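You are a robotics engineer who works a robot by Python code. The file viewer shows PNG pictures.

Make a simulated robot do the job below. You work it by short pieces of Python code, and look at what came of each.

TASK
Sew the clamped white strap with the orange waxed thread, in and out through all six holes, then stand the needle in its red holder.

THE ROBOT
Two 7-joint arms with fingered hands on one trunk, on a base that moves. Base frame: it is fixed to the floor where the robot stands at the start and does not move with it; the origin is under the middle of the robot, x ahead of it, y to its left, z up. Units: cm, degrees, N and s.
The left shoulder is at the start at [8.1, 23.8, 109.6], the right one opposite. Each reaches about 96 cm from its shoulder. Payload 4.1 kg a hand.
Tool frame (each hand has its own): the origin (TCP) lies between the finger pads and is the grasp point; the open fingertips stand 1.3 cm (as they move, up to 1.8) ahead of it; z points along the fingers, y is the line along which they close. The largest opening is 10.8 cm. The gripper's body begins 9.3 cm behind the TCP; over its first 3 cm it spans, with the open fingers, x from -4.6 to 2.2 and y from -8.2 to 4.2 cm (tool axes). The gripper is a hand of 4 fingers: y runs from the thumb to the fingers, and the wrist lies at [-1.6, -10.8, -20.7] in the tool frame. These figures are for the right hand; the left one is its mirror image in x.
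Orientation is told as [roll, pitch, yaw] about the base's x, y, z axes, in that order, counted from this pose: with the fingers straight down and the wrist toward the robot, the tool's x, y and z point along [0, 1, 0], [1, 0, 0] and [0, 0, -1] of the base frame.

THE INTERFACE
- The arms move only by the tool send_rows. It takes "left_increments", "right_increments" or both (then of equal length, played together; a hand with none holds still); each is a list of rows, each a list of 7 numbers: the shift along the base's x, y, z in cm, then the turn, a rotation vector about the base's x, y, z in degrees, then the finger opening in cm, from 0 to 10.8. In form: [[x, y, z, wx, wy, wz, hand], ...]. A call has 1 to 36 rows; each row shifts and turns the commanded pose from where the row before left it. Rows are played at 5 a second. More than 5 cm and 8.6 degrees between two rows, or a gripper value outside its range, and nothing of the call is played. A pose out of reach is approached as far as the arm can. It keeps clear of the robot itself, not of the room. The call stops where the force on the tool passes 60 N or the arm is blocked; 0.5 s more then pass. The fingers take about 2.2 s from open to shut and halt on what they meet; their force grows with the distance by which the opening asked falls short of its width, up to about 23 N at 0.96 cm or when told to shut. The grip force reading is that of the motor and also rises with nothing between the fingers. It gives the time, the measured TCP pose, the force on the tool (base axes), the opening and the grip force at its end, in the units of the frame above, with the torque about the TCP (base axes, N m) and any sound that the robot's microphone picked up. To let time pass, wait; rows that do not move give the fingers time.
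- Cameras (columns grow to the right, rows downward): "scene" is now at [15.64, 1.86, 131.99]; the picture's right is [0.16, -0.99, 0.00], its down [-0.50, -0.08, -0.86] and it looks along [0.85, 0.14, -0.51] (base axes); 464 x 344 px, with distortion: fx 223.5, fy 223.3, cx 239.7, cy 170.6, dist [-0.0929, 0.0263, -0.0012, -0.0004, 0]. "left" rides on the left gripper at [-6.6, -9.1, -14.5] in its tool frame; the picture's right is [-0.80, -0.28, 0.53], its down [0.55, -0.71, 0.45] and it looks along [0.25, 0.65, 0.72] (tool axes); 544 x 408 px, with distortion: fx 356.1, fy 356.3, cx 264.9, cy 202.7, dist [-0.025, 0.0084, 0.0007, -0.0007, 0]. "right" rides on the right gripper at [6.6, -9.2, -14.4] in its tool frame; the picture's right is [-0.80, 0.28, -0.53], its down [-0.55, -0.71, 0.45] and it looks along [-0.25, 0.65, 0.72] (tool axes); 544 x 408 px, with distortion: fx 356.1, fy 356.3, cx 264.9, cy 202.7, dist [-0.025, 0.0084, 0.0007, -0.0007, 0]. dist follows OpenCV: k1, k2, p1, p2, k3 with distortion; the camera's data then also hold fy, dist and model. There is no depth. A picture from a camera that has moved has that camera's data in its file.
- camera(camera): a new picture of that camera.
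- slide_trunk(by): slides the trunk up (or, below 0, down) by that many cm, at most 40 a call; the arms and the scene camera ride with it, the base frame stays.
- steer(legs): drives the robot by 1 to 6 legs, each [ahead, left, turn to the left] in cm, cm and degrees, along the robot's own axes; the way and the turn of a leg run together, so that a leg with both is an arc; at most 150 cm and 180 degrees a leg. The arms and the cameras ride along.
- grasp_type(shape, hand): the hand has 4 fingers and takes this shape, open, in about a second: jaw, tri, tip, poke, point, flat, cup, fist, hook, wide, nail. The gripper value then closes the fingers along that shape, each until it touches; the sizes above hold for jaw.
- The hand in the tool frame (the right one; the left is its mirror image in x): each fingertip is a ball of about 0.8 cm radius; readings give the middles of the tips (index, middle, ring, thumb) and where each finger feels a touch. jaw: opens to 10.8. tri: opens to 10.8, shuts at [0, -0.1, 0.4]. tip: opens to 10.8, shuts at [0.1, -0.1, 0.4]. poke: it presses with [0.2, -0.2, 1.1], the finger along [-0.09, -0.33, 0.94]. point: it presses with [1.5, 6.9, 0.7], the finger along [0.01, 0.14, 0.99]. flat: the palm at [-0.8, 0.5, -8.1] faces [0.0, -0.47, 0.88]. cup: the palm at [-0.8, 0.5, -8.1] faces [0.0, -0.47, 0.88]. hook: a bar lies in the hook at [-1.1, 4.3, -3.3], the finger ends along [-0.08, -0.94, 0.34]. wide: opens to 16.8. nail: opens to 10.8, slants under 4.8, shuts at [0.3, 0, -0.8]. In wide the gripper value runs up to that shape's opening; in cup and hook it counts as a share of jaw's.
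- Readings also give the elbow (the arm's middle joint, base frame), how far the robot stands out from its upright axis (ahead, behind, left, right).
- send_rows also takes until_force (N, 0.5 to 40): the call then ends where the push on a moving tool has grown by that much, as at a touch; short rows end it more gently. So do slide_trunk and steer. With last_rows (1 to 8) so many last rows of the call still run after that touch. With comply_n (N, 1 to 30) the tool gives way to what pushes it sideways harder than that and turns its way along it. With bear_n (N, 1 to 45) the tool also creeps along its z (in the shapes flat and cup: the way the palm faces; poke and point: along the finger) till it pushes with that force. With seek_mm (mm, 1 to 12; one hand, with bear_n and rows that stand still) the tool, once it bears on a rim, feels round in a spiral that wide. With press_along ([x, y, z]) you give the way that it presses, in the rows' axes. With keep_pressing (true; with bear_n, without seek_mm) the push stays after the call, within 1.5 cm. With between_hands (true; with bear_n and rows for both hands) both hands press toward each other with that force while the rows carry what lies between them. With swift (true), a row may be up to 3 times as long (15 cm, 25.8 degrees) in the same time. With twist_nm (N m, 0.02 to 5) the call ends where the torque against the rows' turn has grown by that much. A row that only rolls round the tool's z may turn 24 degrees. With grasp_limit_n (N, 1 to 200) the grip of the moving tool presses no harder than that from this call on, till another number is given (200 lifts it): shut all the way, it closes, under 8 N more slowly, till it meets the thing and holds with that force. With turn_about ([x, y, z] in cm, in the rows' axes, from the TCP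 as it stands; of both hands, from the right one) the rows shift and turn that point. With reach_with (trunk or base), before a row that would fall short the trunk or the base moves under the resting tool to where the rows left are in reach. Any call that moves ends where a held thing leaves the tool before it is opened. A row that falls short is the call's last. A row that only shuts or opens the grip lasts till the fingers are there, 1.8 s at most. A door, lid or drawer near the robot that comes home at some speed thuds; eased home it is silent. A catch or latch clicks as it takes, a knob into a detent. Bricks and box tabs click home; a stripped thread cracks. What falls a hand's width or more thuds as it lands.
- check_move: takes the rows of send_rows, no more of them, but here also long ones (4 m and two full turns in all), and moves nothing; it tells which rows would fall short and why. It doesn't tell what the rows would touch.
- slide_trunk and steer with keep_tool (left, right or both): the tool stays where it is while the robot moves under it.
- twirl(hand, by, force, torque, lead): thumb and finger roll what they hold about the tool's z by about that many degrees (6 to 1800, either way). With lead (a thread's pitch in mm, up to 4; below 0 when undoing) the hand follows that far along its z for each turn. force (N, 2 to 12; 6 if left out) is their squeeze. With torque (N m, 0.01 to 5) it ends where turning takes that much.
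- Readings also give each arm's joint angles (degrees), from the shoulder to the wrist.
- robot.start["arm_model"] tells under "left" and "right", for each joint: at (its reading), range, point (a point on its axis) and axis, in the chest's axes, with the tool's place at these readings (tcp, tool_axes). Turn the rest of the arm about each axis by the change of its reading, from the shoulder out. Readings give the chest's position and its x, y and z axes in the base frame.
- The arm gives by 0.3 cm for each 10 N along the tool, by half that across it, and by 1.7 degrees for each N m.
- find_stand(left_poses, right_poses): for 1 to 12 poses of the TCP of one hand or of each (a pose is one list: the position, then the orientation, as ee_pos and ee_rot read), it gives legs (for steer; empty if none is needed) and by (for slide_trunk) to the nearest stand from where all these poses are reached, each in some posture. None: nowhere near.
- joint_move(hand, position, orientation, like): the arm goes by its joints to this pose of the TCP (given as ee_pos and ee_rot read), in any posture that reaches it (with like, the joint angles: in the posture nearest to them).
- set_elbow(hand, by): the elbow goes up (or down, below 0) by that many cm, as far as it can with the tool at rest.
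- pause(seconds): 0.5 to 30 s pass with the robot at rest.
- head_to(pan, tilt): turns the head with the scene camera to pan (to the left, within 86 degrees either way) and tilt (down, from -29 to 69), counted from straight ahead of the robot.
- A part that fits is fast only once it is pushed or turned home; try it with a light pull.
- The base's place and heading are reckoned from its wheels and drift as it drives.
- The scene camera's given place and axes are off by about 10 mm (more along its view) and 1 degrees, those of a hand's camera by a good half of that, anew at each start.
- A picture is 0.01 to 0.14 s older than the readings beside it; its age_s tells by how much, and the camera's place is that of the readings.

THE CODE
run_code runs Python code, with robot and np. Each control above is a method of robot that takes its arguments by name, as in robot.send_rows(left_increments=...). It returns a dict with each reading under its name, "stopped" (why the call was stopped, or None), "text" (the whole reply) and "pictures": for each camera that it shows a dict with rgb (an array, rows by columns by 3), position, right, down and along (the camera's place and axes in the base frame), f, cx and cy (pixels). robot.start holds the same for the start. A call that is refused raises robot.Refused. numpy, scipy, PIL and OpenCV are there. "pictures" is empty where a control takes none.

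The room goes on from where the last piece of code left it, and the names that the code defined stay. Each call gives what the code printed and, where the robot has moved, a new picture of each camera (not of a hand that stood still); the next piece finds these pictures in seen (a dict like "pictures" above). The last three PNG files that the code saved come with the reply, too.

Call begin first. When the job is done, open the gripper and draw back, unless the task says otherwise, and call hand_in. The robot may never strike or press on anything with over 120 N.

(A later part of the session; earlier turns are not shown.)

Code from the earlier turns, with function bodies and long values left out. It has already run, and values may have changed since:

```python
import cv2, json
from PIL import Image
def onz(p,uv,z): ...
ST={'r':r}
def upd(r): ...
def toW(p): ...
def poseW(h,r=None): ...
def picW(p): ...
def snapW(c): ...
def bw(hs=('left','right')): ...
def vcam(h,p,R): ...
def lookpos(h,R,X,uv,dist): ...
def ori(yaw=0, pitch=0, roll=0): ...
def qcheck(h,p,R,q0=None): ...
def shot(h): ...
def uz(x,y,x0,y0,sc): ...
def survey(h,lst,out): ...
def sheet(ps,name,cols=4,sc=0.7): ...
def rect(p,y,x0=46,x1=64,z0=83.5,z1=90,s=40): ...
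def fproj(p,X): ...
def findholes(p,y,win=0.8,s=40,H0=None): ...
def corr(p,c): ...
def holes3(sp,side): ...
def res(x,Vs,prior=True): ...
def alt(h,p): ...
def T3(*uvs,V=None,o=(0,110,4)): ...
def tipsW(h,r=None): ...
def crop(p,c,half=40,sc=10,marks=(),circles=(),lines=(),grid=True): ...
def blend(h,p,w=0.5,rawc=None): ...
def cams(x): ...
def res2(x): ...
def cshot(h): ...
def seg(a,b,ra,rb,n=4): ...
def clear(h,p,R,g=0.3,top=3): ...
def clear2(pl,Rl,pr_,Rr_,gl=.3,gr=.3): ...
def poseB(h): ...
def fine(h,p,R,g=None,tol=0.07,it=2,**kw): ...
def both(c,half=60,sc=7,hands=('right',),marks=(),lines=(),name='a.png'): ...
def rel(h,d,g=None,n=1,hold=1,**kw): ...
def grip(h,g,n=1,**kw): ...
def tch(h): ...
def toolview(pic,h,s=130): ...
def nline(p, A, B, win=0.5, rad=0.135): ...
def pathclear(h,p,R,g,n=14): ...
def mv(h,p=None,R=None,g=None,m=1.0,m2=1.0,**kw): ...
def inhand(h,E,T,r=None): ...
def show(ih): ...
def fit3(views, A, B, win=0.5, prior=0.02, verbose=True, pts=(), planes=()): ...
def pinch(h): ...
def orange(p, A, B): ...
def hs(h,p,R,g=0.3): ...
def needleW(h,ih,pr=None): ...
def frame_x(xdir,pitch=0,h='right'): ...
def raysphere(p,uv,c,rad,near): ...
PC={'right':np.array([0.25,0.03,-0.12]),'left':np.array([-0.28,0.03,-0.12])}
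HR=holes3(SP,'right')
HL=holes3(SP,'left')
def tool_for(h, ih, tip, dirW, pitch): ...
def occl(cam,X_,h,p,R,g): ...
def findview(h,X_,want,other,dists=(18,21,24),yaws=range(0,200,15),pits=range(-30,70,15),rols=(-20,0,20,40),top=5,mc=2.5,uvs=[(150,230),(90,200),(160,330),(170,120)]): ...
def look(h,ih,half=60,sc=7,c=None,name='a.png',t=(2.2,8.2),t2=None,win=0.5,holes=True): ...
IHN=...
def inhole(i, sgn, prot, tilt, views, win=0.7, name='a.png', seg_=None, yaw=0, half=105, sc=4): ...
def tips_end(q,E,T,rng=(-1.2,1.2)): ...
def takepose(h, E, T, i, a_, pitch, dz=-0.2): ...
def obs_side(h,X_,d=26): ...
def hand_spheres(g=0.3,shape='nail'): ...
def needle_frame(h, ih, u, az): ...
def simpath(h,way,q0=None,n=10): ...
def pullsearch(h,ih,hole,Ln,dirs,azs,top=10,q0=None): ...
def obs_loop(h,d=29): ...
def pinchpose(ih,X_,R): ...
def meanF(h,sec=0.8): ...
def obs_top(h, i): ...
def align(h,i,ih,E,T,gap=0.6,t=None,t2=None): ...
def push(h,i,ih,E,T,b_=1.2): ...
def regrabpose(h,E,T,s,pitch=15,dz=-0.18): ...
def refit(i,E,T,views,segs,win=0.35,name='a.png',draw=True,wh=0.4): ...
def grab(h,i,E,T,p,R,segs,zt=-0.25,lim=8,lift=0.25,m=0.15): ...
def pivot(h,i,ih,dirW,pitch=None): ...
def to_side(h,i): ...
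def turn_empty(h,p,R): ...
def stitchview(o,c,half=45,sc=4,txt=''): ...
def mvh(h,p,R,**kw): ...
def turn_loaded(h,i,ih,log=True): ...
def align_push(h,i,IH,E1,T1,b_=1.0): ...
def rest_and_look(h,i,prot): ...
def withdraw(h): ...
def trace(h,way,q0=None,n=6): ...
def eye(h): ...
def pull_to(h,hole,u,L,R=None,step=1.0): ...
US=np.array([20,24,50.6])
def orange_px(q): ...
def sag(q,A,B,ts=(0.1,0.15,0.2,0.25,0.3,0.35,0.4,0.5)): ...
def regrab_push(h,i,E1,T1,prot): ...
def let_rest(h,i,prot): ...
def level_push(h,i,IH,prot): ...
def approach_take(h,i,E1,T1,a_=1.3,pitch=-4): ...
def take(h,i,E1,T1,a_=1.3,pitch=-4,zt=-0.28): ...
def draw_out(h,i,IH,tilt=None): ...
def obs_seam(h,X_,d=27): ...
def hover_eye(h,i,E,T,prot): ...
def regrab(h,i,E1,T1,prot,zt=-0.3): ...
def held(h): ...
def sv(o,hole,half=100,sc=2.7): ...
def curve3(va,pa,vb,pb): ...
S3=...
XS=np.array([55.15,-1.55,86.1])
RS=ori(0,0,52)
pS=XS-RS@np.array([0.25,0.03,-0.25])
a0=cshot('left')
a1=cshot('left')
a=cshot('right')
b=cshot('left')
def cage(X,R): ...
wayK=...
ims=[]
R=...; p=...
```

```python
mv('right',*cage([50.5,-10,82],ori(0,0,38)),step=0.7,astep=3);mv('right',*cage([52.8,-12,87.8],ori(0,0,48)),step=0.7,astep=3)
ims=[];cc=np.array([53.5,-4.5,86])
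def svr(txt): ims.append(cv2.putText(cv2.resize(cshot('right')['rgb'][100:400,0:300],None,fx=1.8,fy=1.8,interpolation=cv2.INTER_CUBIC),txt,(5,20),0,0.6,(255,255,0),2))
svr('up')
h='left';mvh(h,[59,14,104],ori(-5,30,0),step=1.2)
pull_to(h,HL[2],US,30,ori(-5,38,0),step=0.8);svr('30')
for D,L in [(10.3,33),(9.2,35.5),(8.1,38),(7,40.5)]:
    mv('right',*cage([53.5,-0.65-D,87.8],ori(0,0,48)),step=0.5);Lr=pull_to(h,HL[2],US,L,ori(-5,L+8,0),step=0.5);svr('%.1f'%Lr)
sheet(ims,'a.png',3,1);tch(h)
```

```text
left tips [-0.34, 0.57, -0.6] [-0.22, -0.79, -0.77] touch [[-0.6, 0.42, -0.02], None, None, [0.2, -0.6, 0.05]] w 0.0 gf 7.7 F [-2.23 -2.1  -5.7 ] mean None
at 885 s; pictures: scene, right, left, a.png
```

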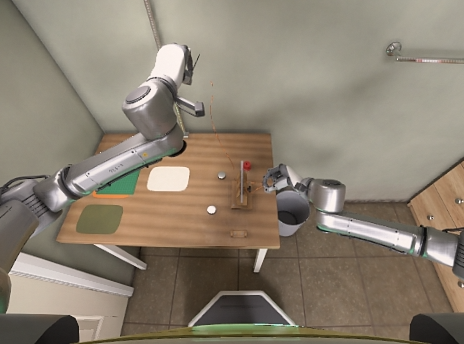

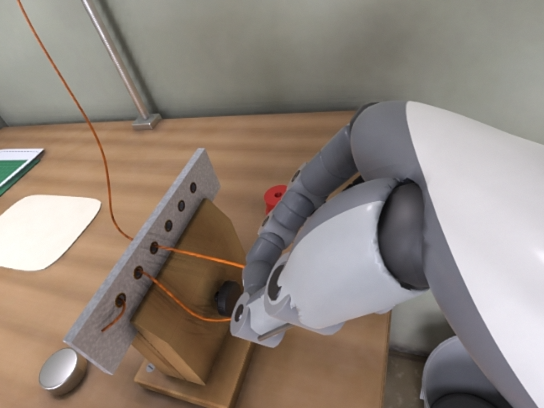

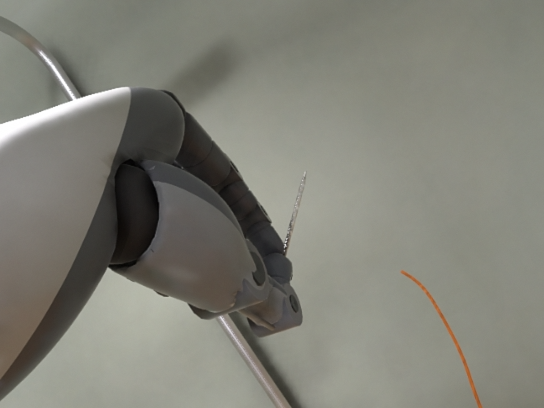

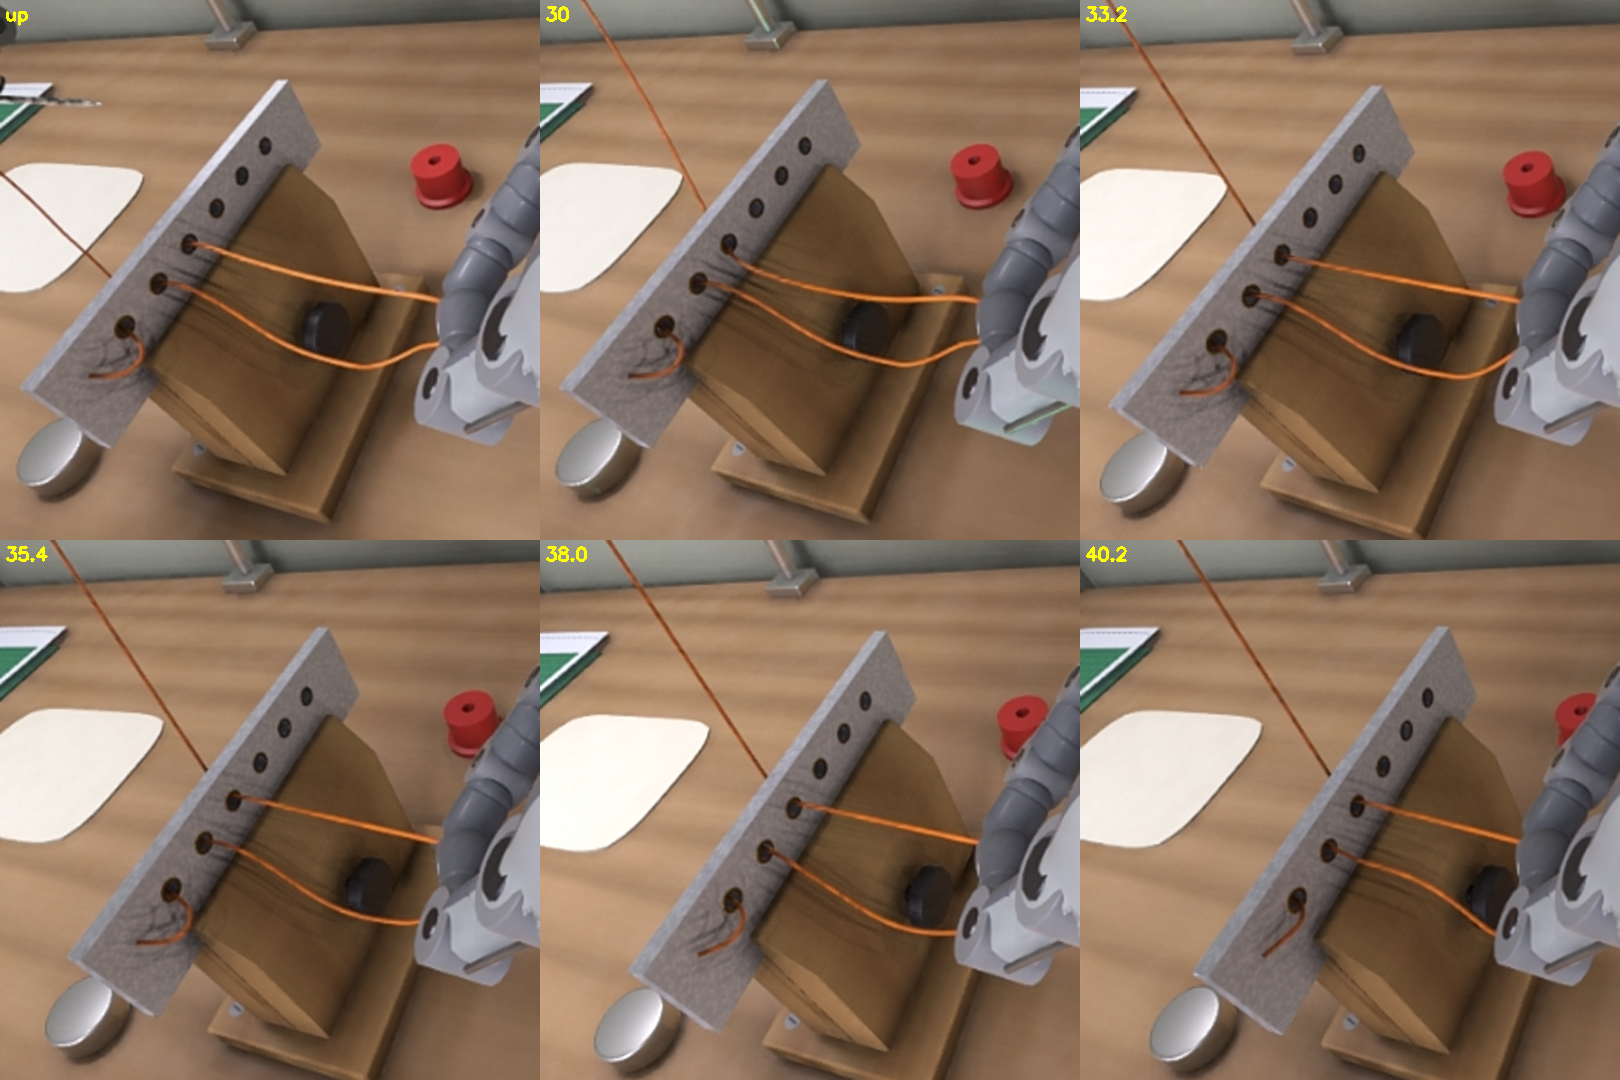

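```python
print(ST['r']['text'])
r=upd(robot.pause(seconds=2));print(r['text'])
a=cshot('left');b=cshot('right');s=snapW('scene')
sheet([a,b],'a.png',2,1.5)
```

```text
time: 884.5
left_ee_pos: [85.4, 42.82, 120.97]
left_ee_rot: [-0.4, -48.4, 3.9]
left_wrist_force: [-1.9, -2.4, -5.7]
left_torque: [-0.2, 0.02, 0.06]
left_gripper_width: 0.0
left_gripper_force: 7.7
left_shape: nail
left_fingertips: [[-0.34, 0.57, -0.6], [0.88, -0.37, -5.61], [2.75, -0.69, -6.4], [-0.22, -0.79, -0.77]]
left_touch: [[-0.6, 0.42, -0.02], -, -, [0.2, -0.6, 0.05]]
left_joint angles: [36.7, 41.0, -48.7, 120.1, -22.1, -66.6, 73.0]
left_elbow: [43.87, 68.13, 114.19]
right_ee_pos: [73.21, 19.7, 87.64]
right_ee_rot: [47.9, -0.1, 8.4]
right_wrist_force: [-0.2, 2.4, -0.6]
right_torque: [0.0, 0.04, -0.02]
right_gripper_width: 0.01
right_gripper_force: 8.1
right_shape: nail
right_fingertips: [[0.4, 0.47, -0.66], [-0.92, -0.19, -6.29], [-2.84, -0.44, -7.15], [0.32, -0.51, -0.87]]
right_joint angles: [21.5, 46.0, -67.5, 99.8, -13.1, -16.9, 121.0]
right_elbow: [47.69, -25.39, 110.65]
left joints allow a turn about the tool's z of: [120.0, -110.0]
trunk travel left (down, up): [-87.0, 7.0]
robot x, y, heading: [19.32, 19.51, 8.4]
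stands out: [70.4, 28.9, 52.5, 56.3]
chest position: [19.76, 19.41, 136.37]
chest axes: [[0.9893, 0.1455, -0.0037], [-0.1455, 0.9894, 0.0002], [0.0037, 0.0004, 1.0]]
head pan, tilt: [0.0, 55.1]
time: 890.4
left_ee_pos: [85.43, 42.77, 121.25]
left_ee_rot: [0.0, -48.4, 3.4]
left_wrist_force: [0.4, 0.2, 0.4]
left_mean force: [0.08, -0.08, 0.01]
left_torque: [0.01, -0.05, -0.02]
left_gripper_width: 0.0
left_gripper_force: 7.9
left_shape: nail
left_fingertips: [[-0.25, 0.49, -0.66], [0.87, -0.41, -5.7], [2.72, -0.6, -6.58], [-0.23, -0.6, -0.82]]
left_joint angles: [36.9, 41.2, -48.7, 120.1, -21.9, -66.5, 72.8]
left_elbow: [43.72, 68.21, 114.25]
right_ee_pos: [73.2, 19.62, 87.66]
right_ee_rot: [47.9, -0.1, 8.4]
right_wrist_force: [1.6, -0.5, 0.6]
right_mean force: [0.12, -0.12, -0.23]
right_torque: [-0.01, -0.01, -0.01]
right_gripper_width: 0.01
right_gripper_force: 8.4
right_shape: nail
right_fingertips: [[0.4, 0.47, -0.66], [-0.92, -0.19, -6.29], [-2.84, -0.44, -7.15], [0.32, -0.51, -0.87]]
right_joint angles: [21.4, 46.1, -67.5, 99.8, -13.0, -16.8, 121.1]
right_elbow: [47.82, -25.56, 110.38]
trunk travel left (down, up): [-87.0, 7.0]
robot x, y, heading: [19.32, 19.51, 8.4]
stands out: [70.3, 28.9, 52.6, 56.4]
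chest position: [19.73, 19.4, 136.37]
chest axes: [[0.9893, 0.1456, -0.0034], [-0.1456, 0.9894, 0.0002], [0.0034, 0.0003, 1.0]]
head pan, tilt: [0.0, 55.1]
heard: thud
at 891 s; pictures: scene, a.png
```

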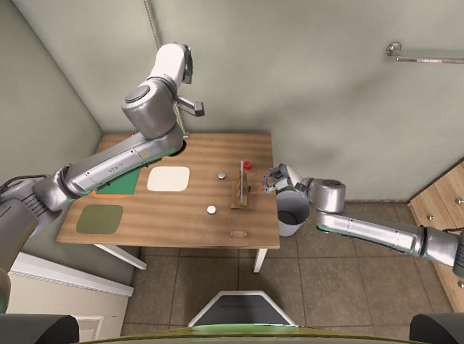

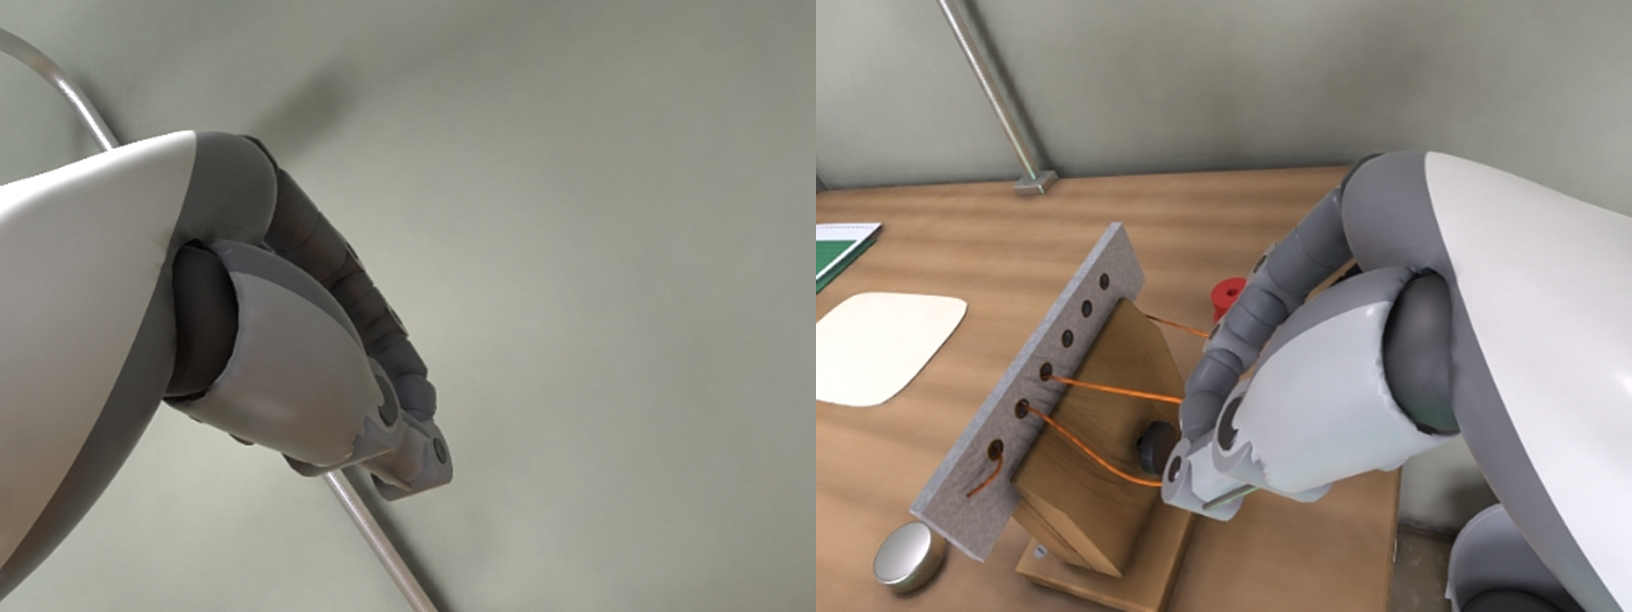

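```python
mv('left',[60,14,108],ori(-10,0,-15),g=1.4,step=2.5)
po,Ro=obs_seam('left',np.array([60,-3,80]),36);print(po,clear('left',po,Ro,1.4));mv('left',po,Ro,step=2.5,m2=2)
a=cshot('left');s=snapW('scene')
Image.fromarray(cv2.resize(a['rgb'],None,fx=2.5,fy=2.5,interpolation=cv2.INTER_CUBIC)).save('a.png')
Image.fromarray(cv2.resize(s['rgb'][120:260,180:340],None,fx=7,fy=7,interpolation=cv2.INTER_CUBIC)).save('b.png')
```

```text
[65.77  8.88 95.25] [(10.42, 'strap'), (10.94, 'pole'), (12.81, 'clampT')]
at 899 s; pictures: scene, left, a.png, b.png
```

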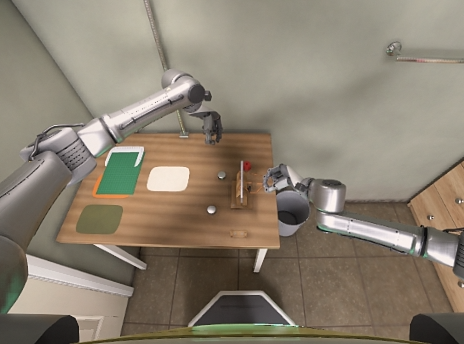

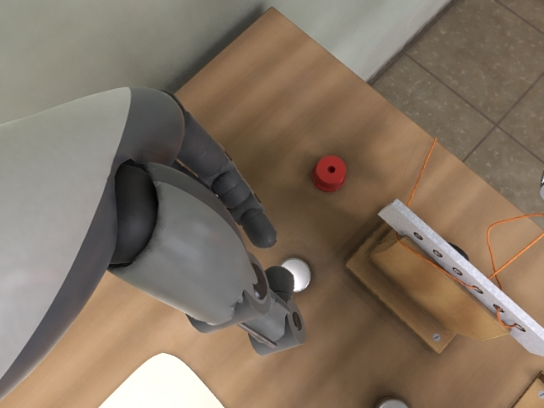

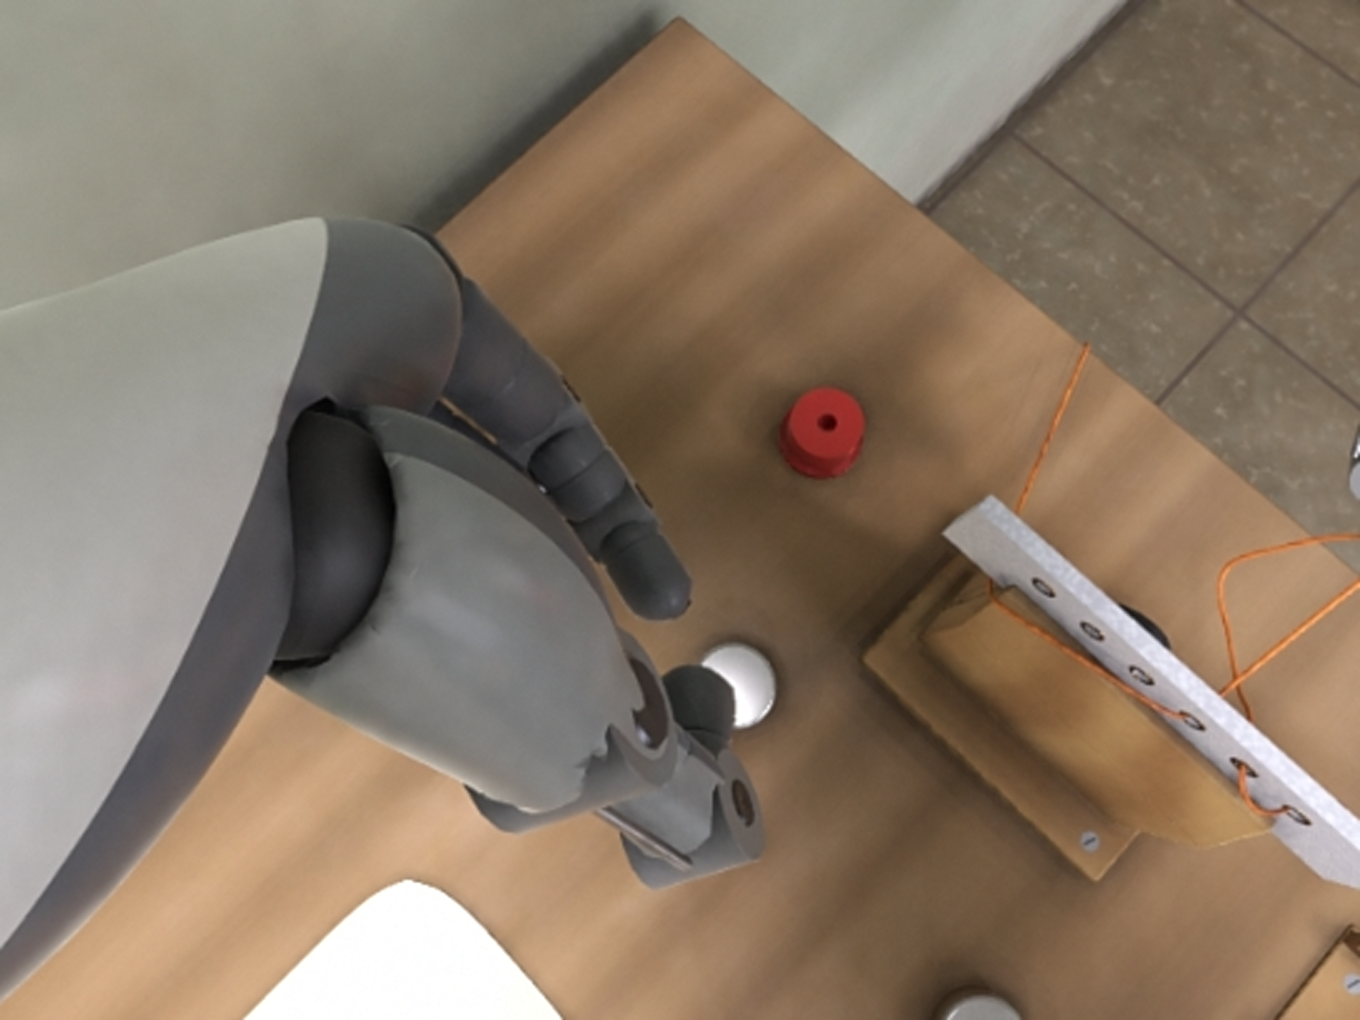

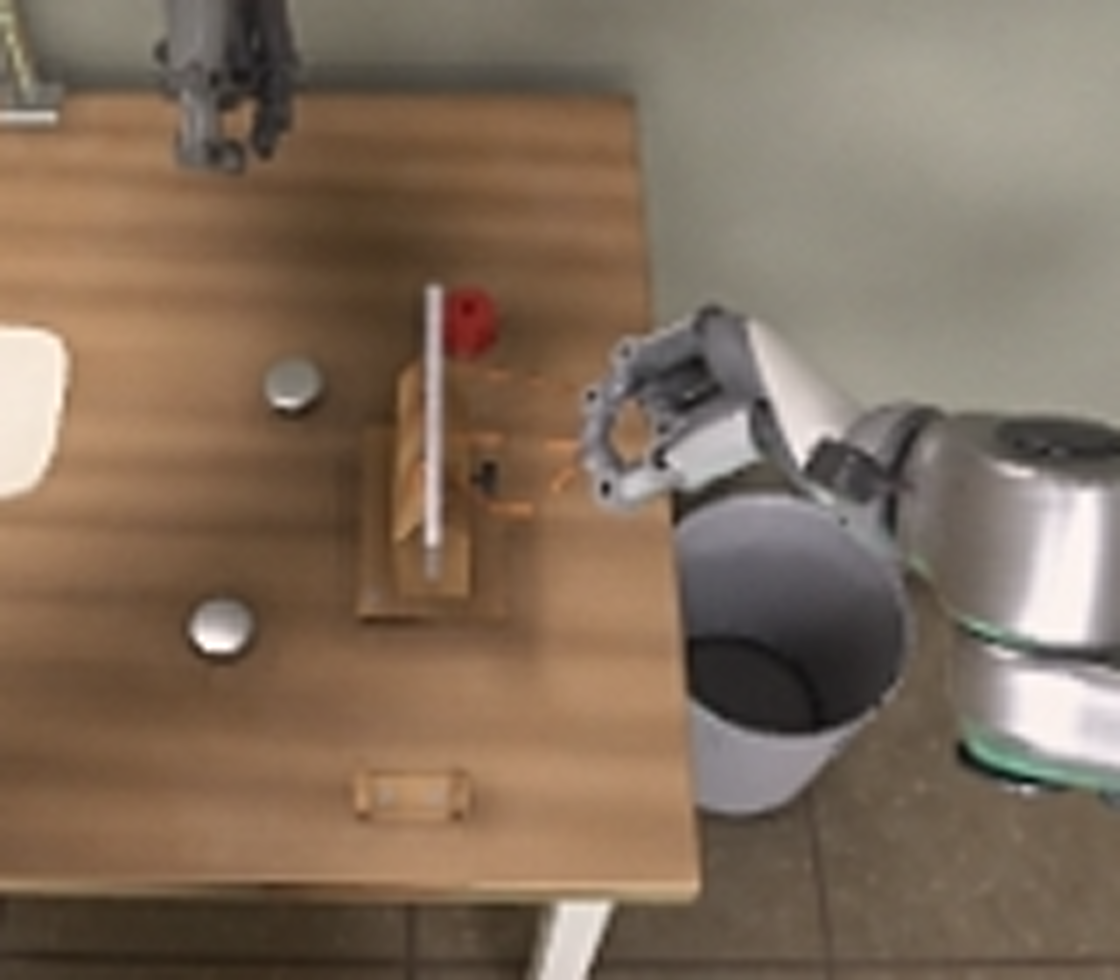

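```python
b=cshot('right')
sheet([crop(b,fproj(b,np.array([51.3,-1,87.0]))[0],55,8,marks=list(HR)),crop(a,fproj(a,np.array([52.5,0,87.2]))[0]+[-10,0],55,8)],'a.png',2,1)
print(onz(a,(434.5,137.5),76.0))
```

```text
[ 63.38 -13.78  76.  ]
at 902 s; pictures: a.png
```

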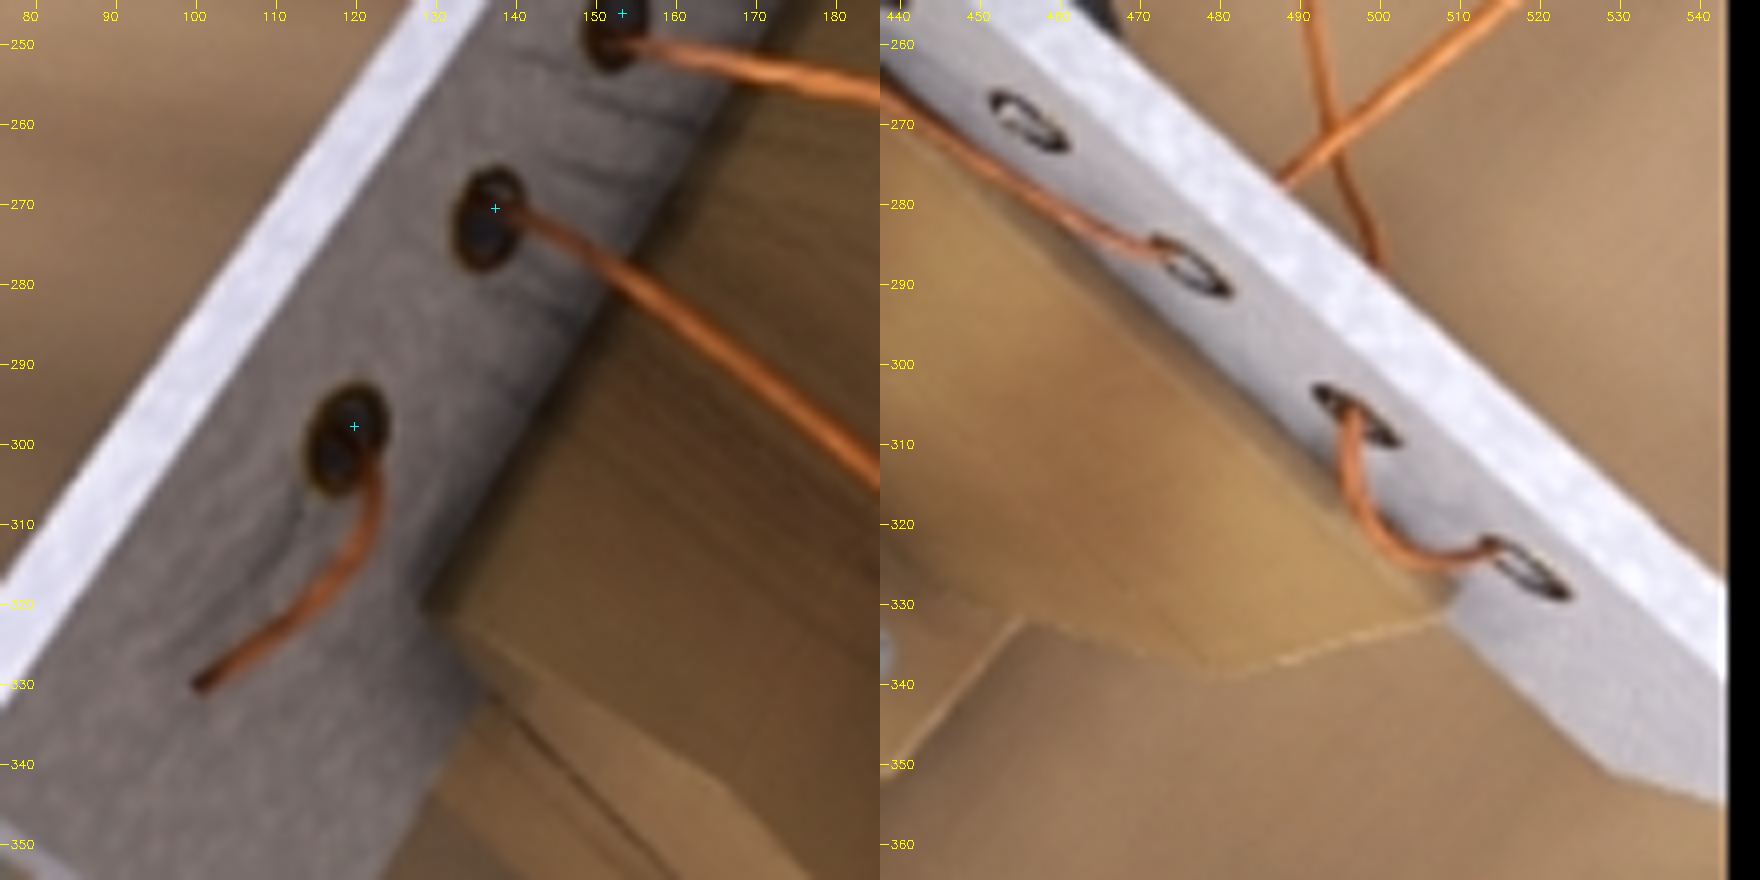

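```python
ims=[];svr('0')
rel('right',[0.15,1.0,0],n=5,hold=2);upd(robot.pause(seconds=1.0));svr('1')
upd(robot.pause(seconds=2.0));svr('1+')
sheet(ims,'a.png',3,1)
```

```text
at 912 s; pictures: scene, right, a.png
```

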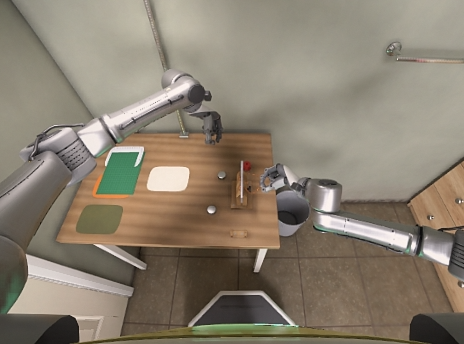

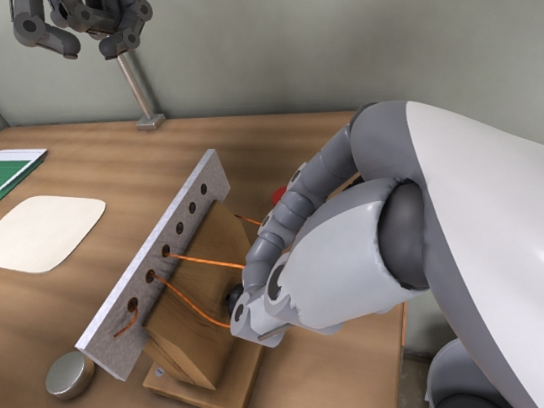

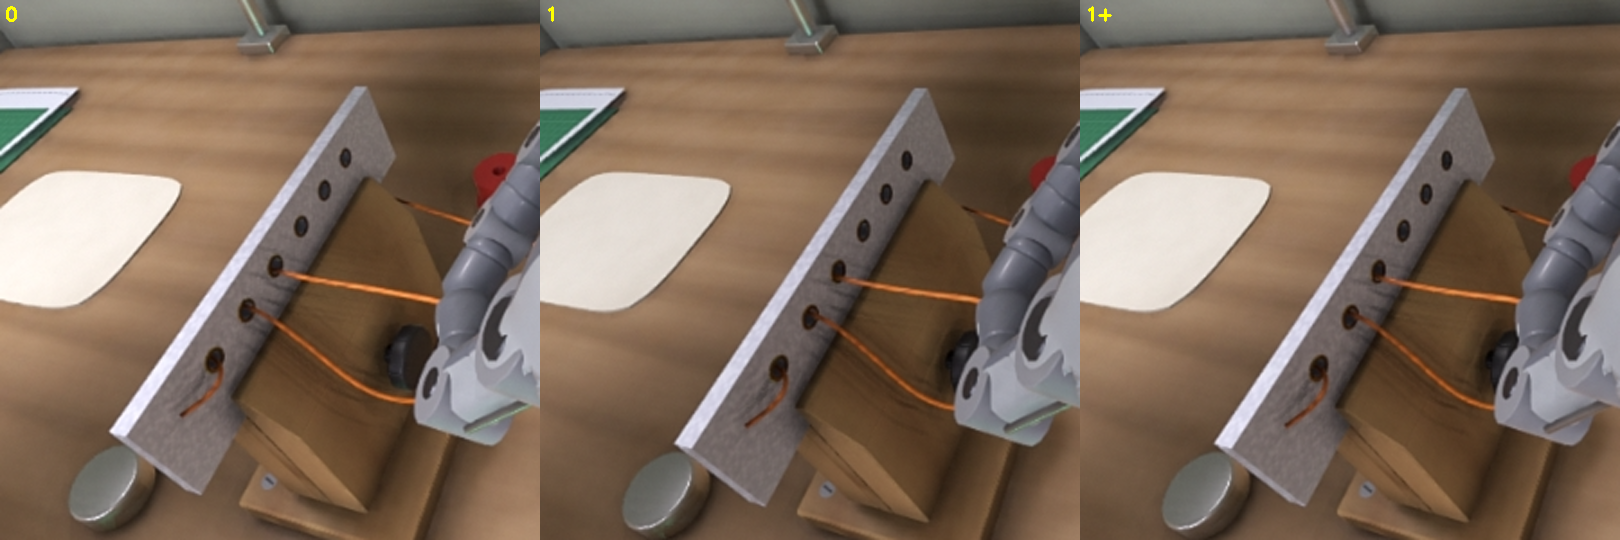

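```python
a=cshot('left');b=cshot('right')
Image.fromarray(crop(a,np.array([420,175]),70,6)).save('a.png')
P1=np.array([63.4,-13.8,76.07]);P0=np.array([60.9,-1.9,83.9])
prR=cage(pinch('right'),ori(-10,45,25));print(clear('right',*prR),qcheck('right',*prR)[:3])
out=[]
for t in (0.2,0.3):
  X=P1+t*(P0-P1)
  for yaw in (-30,-15,0,15):
    for pit in (-20,-10,0,10,20,30):
      for rol in (-20,-10,0,10):
        R=ori(yaw,pit,rol);dd=R@IHN['left']['d'];mis=np.degrees(np.arccos(abs(dd@(P0-P1))/np.linalg.norm(P0-P1)))
        if mis>42: continue
        p=X-R@np.array([-0.28,0.03,-0.3]);c1=clear('left',p,R,1.5,1)[0];c2=clear2(p,R,*prR,1.5,0.3)[0]
        if c1[0]<0.8 or c2<1.5: continue
        q=qcheck('left',p,R)
        if q[1]<0.1: out.append((t,yaw,pit,rol,round(mis),c1,c2,q[0],q[2],q[3].round()))
for o in sorted(out,key=lambda o:-min(o[6],o[8]/5))[:15]: print(o)
```

```text
[(2.5, 'clamp'), (3.36, 'clampT'), (3.8, 'strap')] (array([  0.,  15., -50.,  86., -82., -55., 129.]), np.float64(0.0), 38)
(0.3, -15, -20, 0, 37, (1.53, 'table'), 3.25, array([ 55.,  -0., -79.,  49.,  43., -57.,  55.]), 23, array([ 38.,  16., 114.]))
(0.3, 0, -20, -10, 36, (1.34, 'holder'), 3.23, array([ 50.,   4., -73.,  55.,  39., -55.,  70.]), 27, array([ 37.,  19., 112.]))
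(0.3, -15, -20, 10, 32, (1.54, 'table'), 2.97, array([ 57.,  -6., -84.,  41.,  42., -62.,  57.]), 17, array([ 38.,  12., 115.]))
(0.3, 0, -20, 0, 28, (1.53, 'table'), 2.85, array([ 54.,  -1., -79.,  48.,  40., -61.,  71.]), 22, array([ 38.,  15., 114.]))
(0.3, 0, -20, 10, 20, (1.54, 'table'), 3.41, array([ 59.,  -9., -86.,  35.,  46., -64.,  70.]), 14, array([ 37.,   9., 115.]))
(0.3, 15, -20, 0, 23, (1.53, 'table'), 2.5, array([ 54.,  -2., -78.,  47.,  39., -66.,  86.]), 21, array([ 37.,  14., 113.]))
(0.3, 15, -20, -10, 33, (1.09, 'holder'), 2.09, array([ 48.,   3., -72.,  57.,  32., -60.,  87.]), 26, array([ 36.,  19., 111.]))
(0.2, 15, -10, 10, 12, (1.03, 'table'), 2.31, array([ 58., -14., -92.,  30.,  40., -65.,  90.]), 9, array([ 35.,   7., 115.]))
(0.3, 15, -20, 10, 13, (1.54, 'table'), 3.9, array([ 62., -14., -94.,  26.,  58., -65.,  81.]), 9, array([ 36.,   6., 117.]))
(0.3, 15, -10, 10, 12, (1.81, 'table'), 1.67, array([ 55.,  -9., -85.,  39.,  31., -71.,  90.]), 14, array([ 36.,  10., 114.]))
at 915 s; pictures: a.png
```

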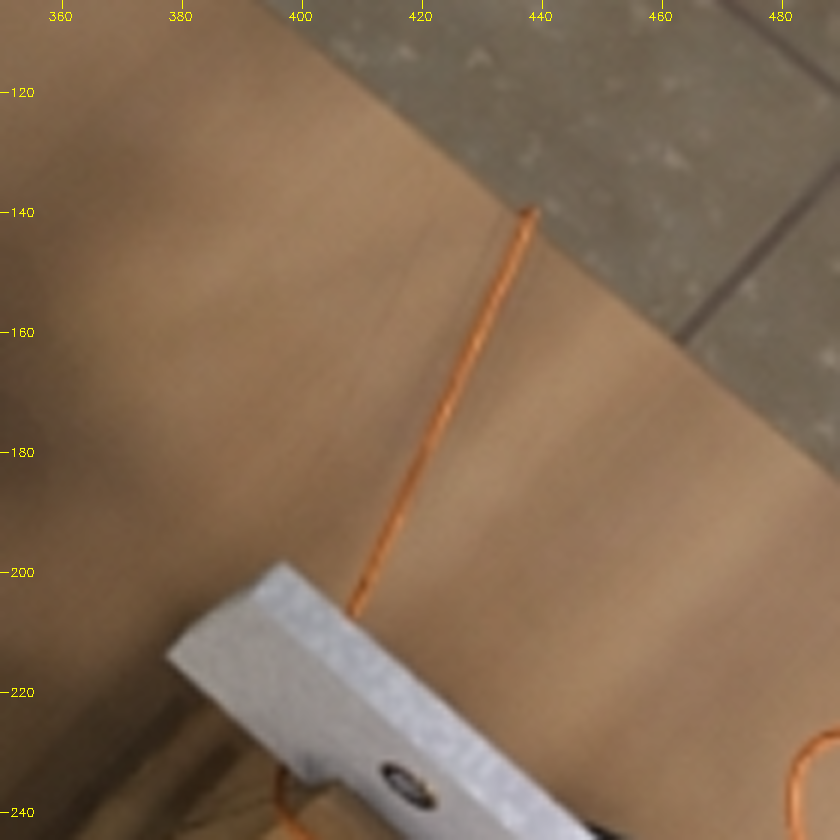

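```python
mv('right',*prR,step=0.5,astep=3,m=1.0)
X=P1+0.3*(P0-P1);RL=ori(0,-20,0);pL=X-RL@np.array([-0.28,0.03,-0.3])
wayL=[([68,2,99],ori(-5,-20,-8)),([67,-10,95],RL),(pL+[2.0,0,6],RL),(pL-2.0*RL[:,2],RL)]
trace('left',wayL)
for p,R in wayL[:3]: mv('left',p,R,g=1.5,step=1.5,m2=1.5)
a=cshot('left');b=cshot('right');bw()
sheet([crop(q,fproj(q,X)[0],85,5,marks=[X,P0,P1]) for q in (a,b)],'a.png',2,1)
```

```text
[68.  2. 99.] q [ 61.  28. -65.  85.  56. -74.  63.] margin 41 err 0.0 q6 [-72, -72, -72, -72, -73, -74] el [ 43.  33. 122.] [(11.47, 'strap')]
[ 67. -10.  95.] q [ 69.   9. -76.  67.  53. -75.  74.] margin 32 err 0.0 q6 [-74, -75, -75, -75, -75, -75] el [ 44.  19. 123.] [(11.58, 'strap')]
[ 65. -10.  84.] q [ 62.   4. -82.  57.  48. -65.  75.] margin 27 err 0.0 q6 [-73, -72, -70, -69, -67, -65] el [ 41.  17. 118.] [(6.14, 'strap')]
[ 63. -10.  80.] q [ 58.   1. -83.  52.  46. -61.  74.] margin 24 err 0.0 q6 [-64, -64, -63, -63, -62, -61] el [ 40.  16. 115.] [(3.61, 'table')]
t 929.8 stopped: None
  left [ 64.62 -10.05  84.21] [ 0.1 19.8  0.1] F [ 0.77  0.39 -0.3 ] w 1.46 gf 0.0 q [57.9, 3.1, -75.1, 57.7, 41.5, -68.9, 71.9] el [ 39.75  17.4  115.84]
  right [53.62 -7.09 87.6 ] [ 33.3 -39.7 -32.7] F [0.47 0.44 0.2 ] w 0.01 gf 8.2 q [3.0, 18.2, -55.5, 87.0, -77.9, -59.4, 129.7] el [ 10.62 -33.3   99.13]
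  >> ["left joints allow a turn about the tool's z of: [60.0, -30.0]"]
at 930 s; pictures: scene, right, left, a.png
```

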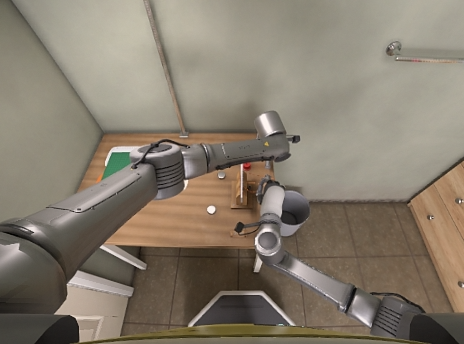

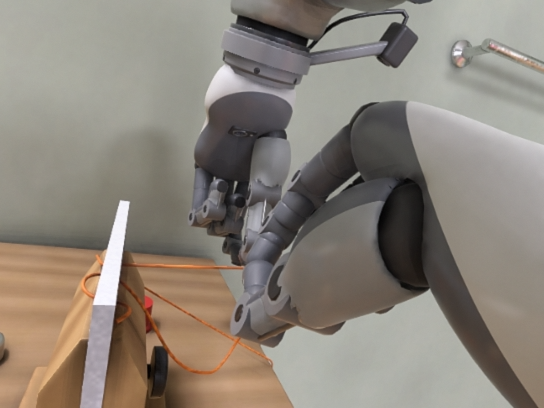

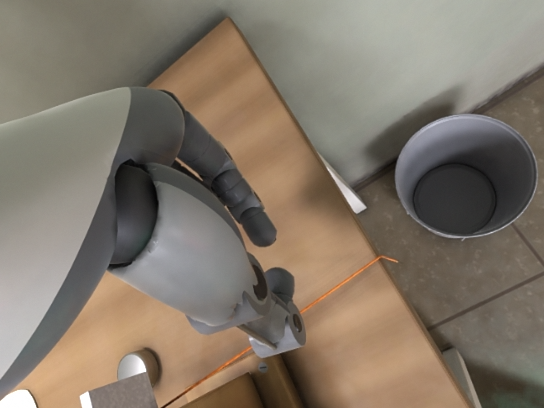

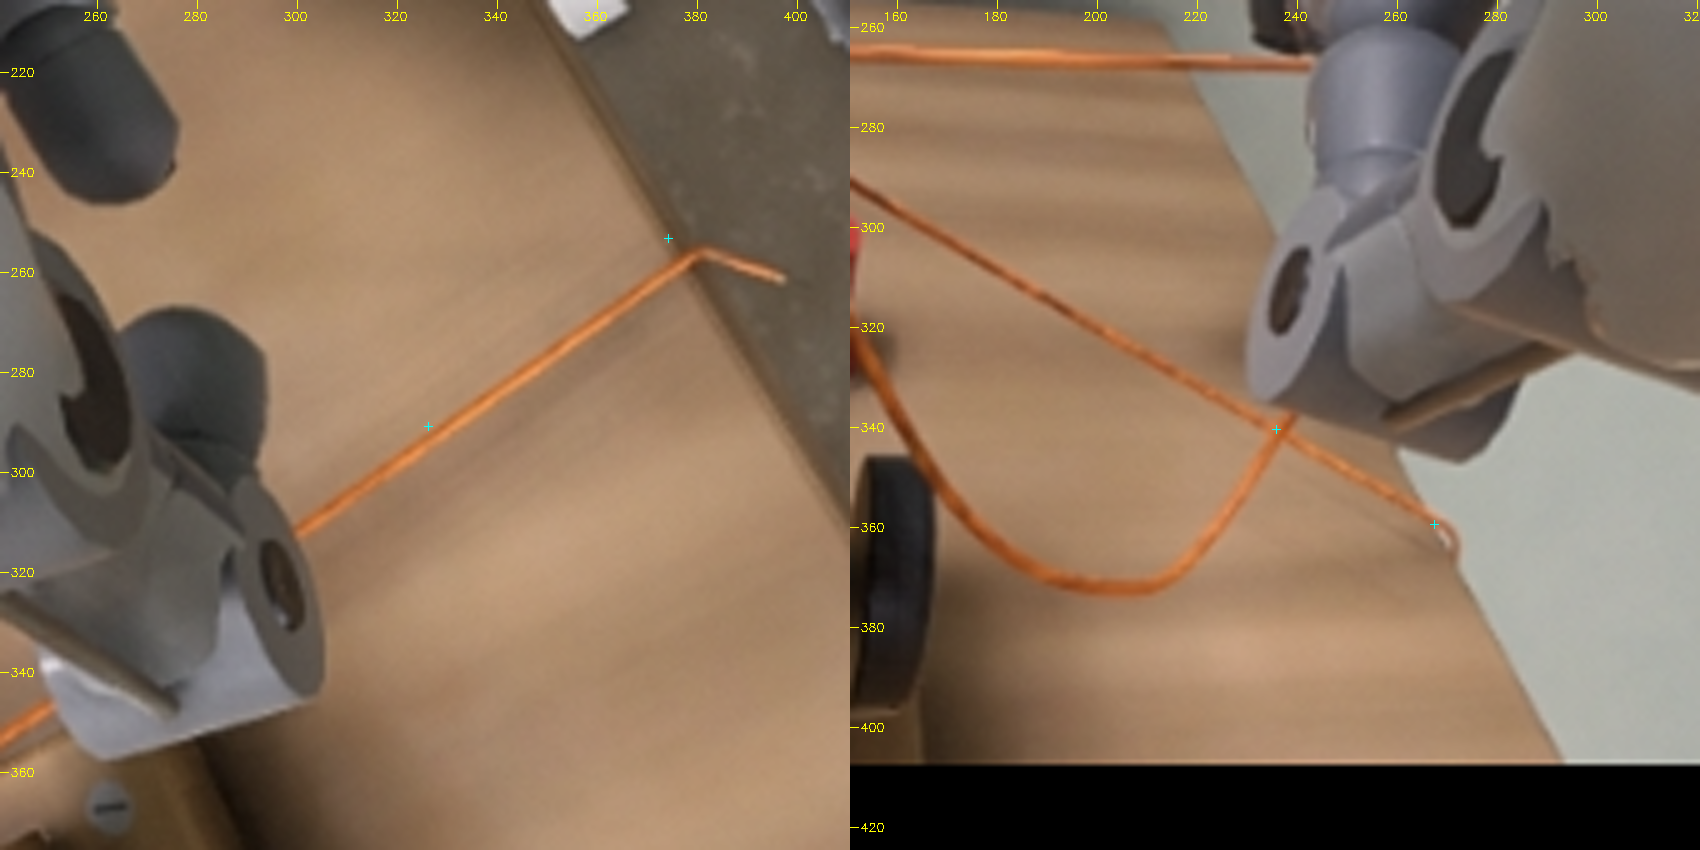

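```python
Image.fromarray(crop(a,np.array([395,260]),25,18,marks=[[63.1,-14.0,z] for z in (70,61,52.5)])).save('a.png')
SP=curve3(a,[(303,310.5),(320,298.5),(340,284.5),(360,270.5),(378,258)],b,[(151,290),(180,307.5),(210,325.3),(236,341),(255,351.7),(268,359)])
```

```text
(303, 310.5) [62.23 -8.61 79.49] [0.01, 0.01]
(320, 298.5) [62.4  -9.73 78.77] [0.0, 0.0]
(340, 284.5) [ 62.6  -11.09  77.93] [0.01, 0.01]
(360, 270.5) [ 62.81 -12.52  77.06] [0.0, 0.0]
(378, 258) [ 63.04 -13.78  76.29] [0.11, 0.11]
at 930 s; pictures: a.png
```

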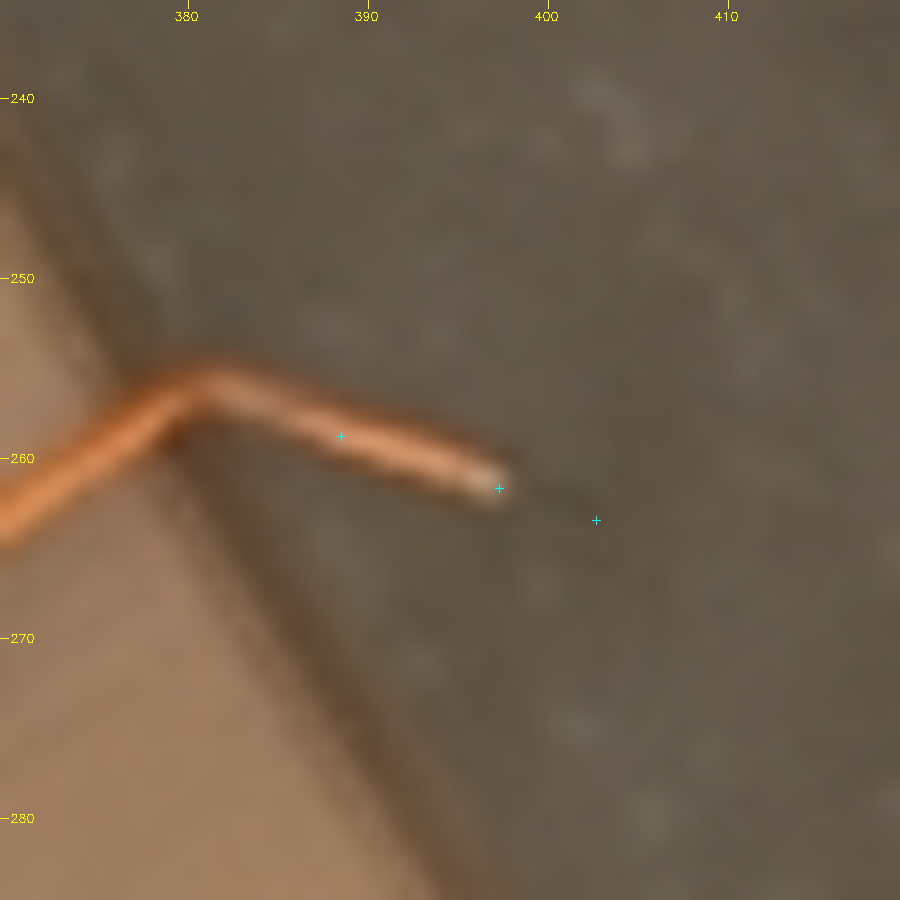

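```python
X=np.array([62.56,-10.8,78.11]);pL=X-RL@np.array([-0.28,0.03,-0.4]);print(clear('left',pL,RL,1.5))
mv('left',pL-2*RL[:,2],RL,step=1,m2=1.5);mv('left',pL,RL,step=0.5,m=0.6,m2=1.5,until_force=3);print(fine('left',pL,RL,it=1))
a0=cshot('left');b0=cshot('right')
grip('left',0,3,grasp_limit_n=8);tch('left')
rel('left',[0.5,0,1.5],n=5,hold=2)
a=cshot('left');b=cshot('right')
sheet([crop(q,fproj(q,X)[0],55,5) for q in (a0,b0,a,b)],'a.png',2,1)
```

```text
[(1.12, 'table'), (2.12, 'holder'), (5.05, 'strap')]
[-0.06  0.03  0.1 ]
left tips [-0.35, 0.51, -0.68] [-0.32, -0.57, -0.79] touch None w 0.01 gf 7.8 F [-0.   -0.71 -0.9 ] mean [0.17 0.25 0.15]
at 937 s; pictures: scene, left, a.png
```

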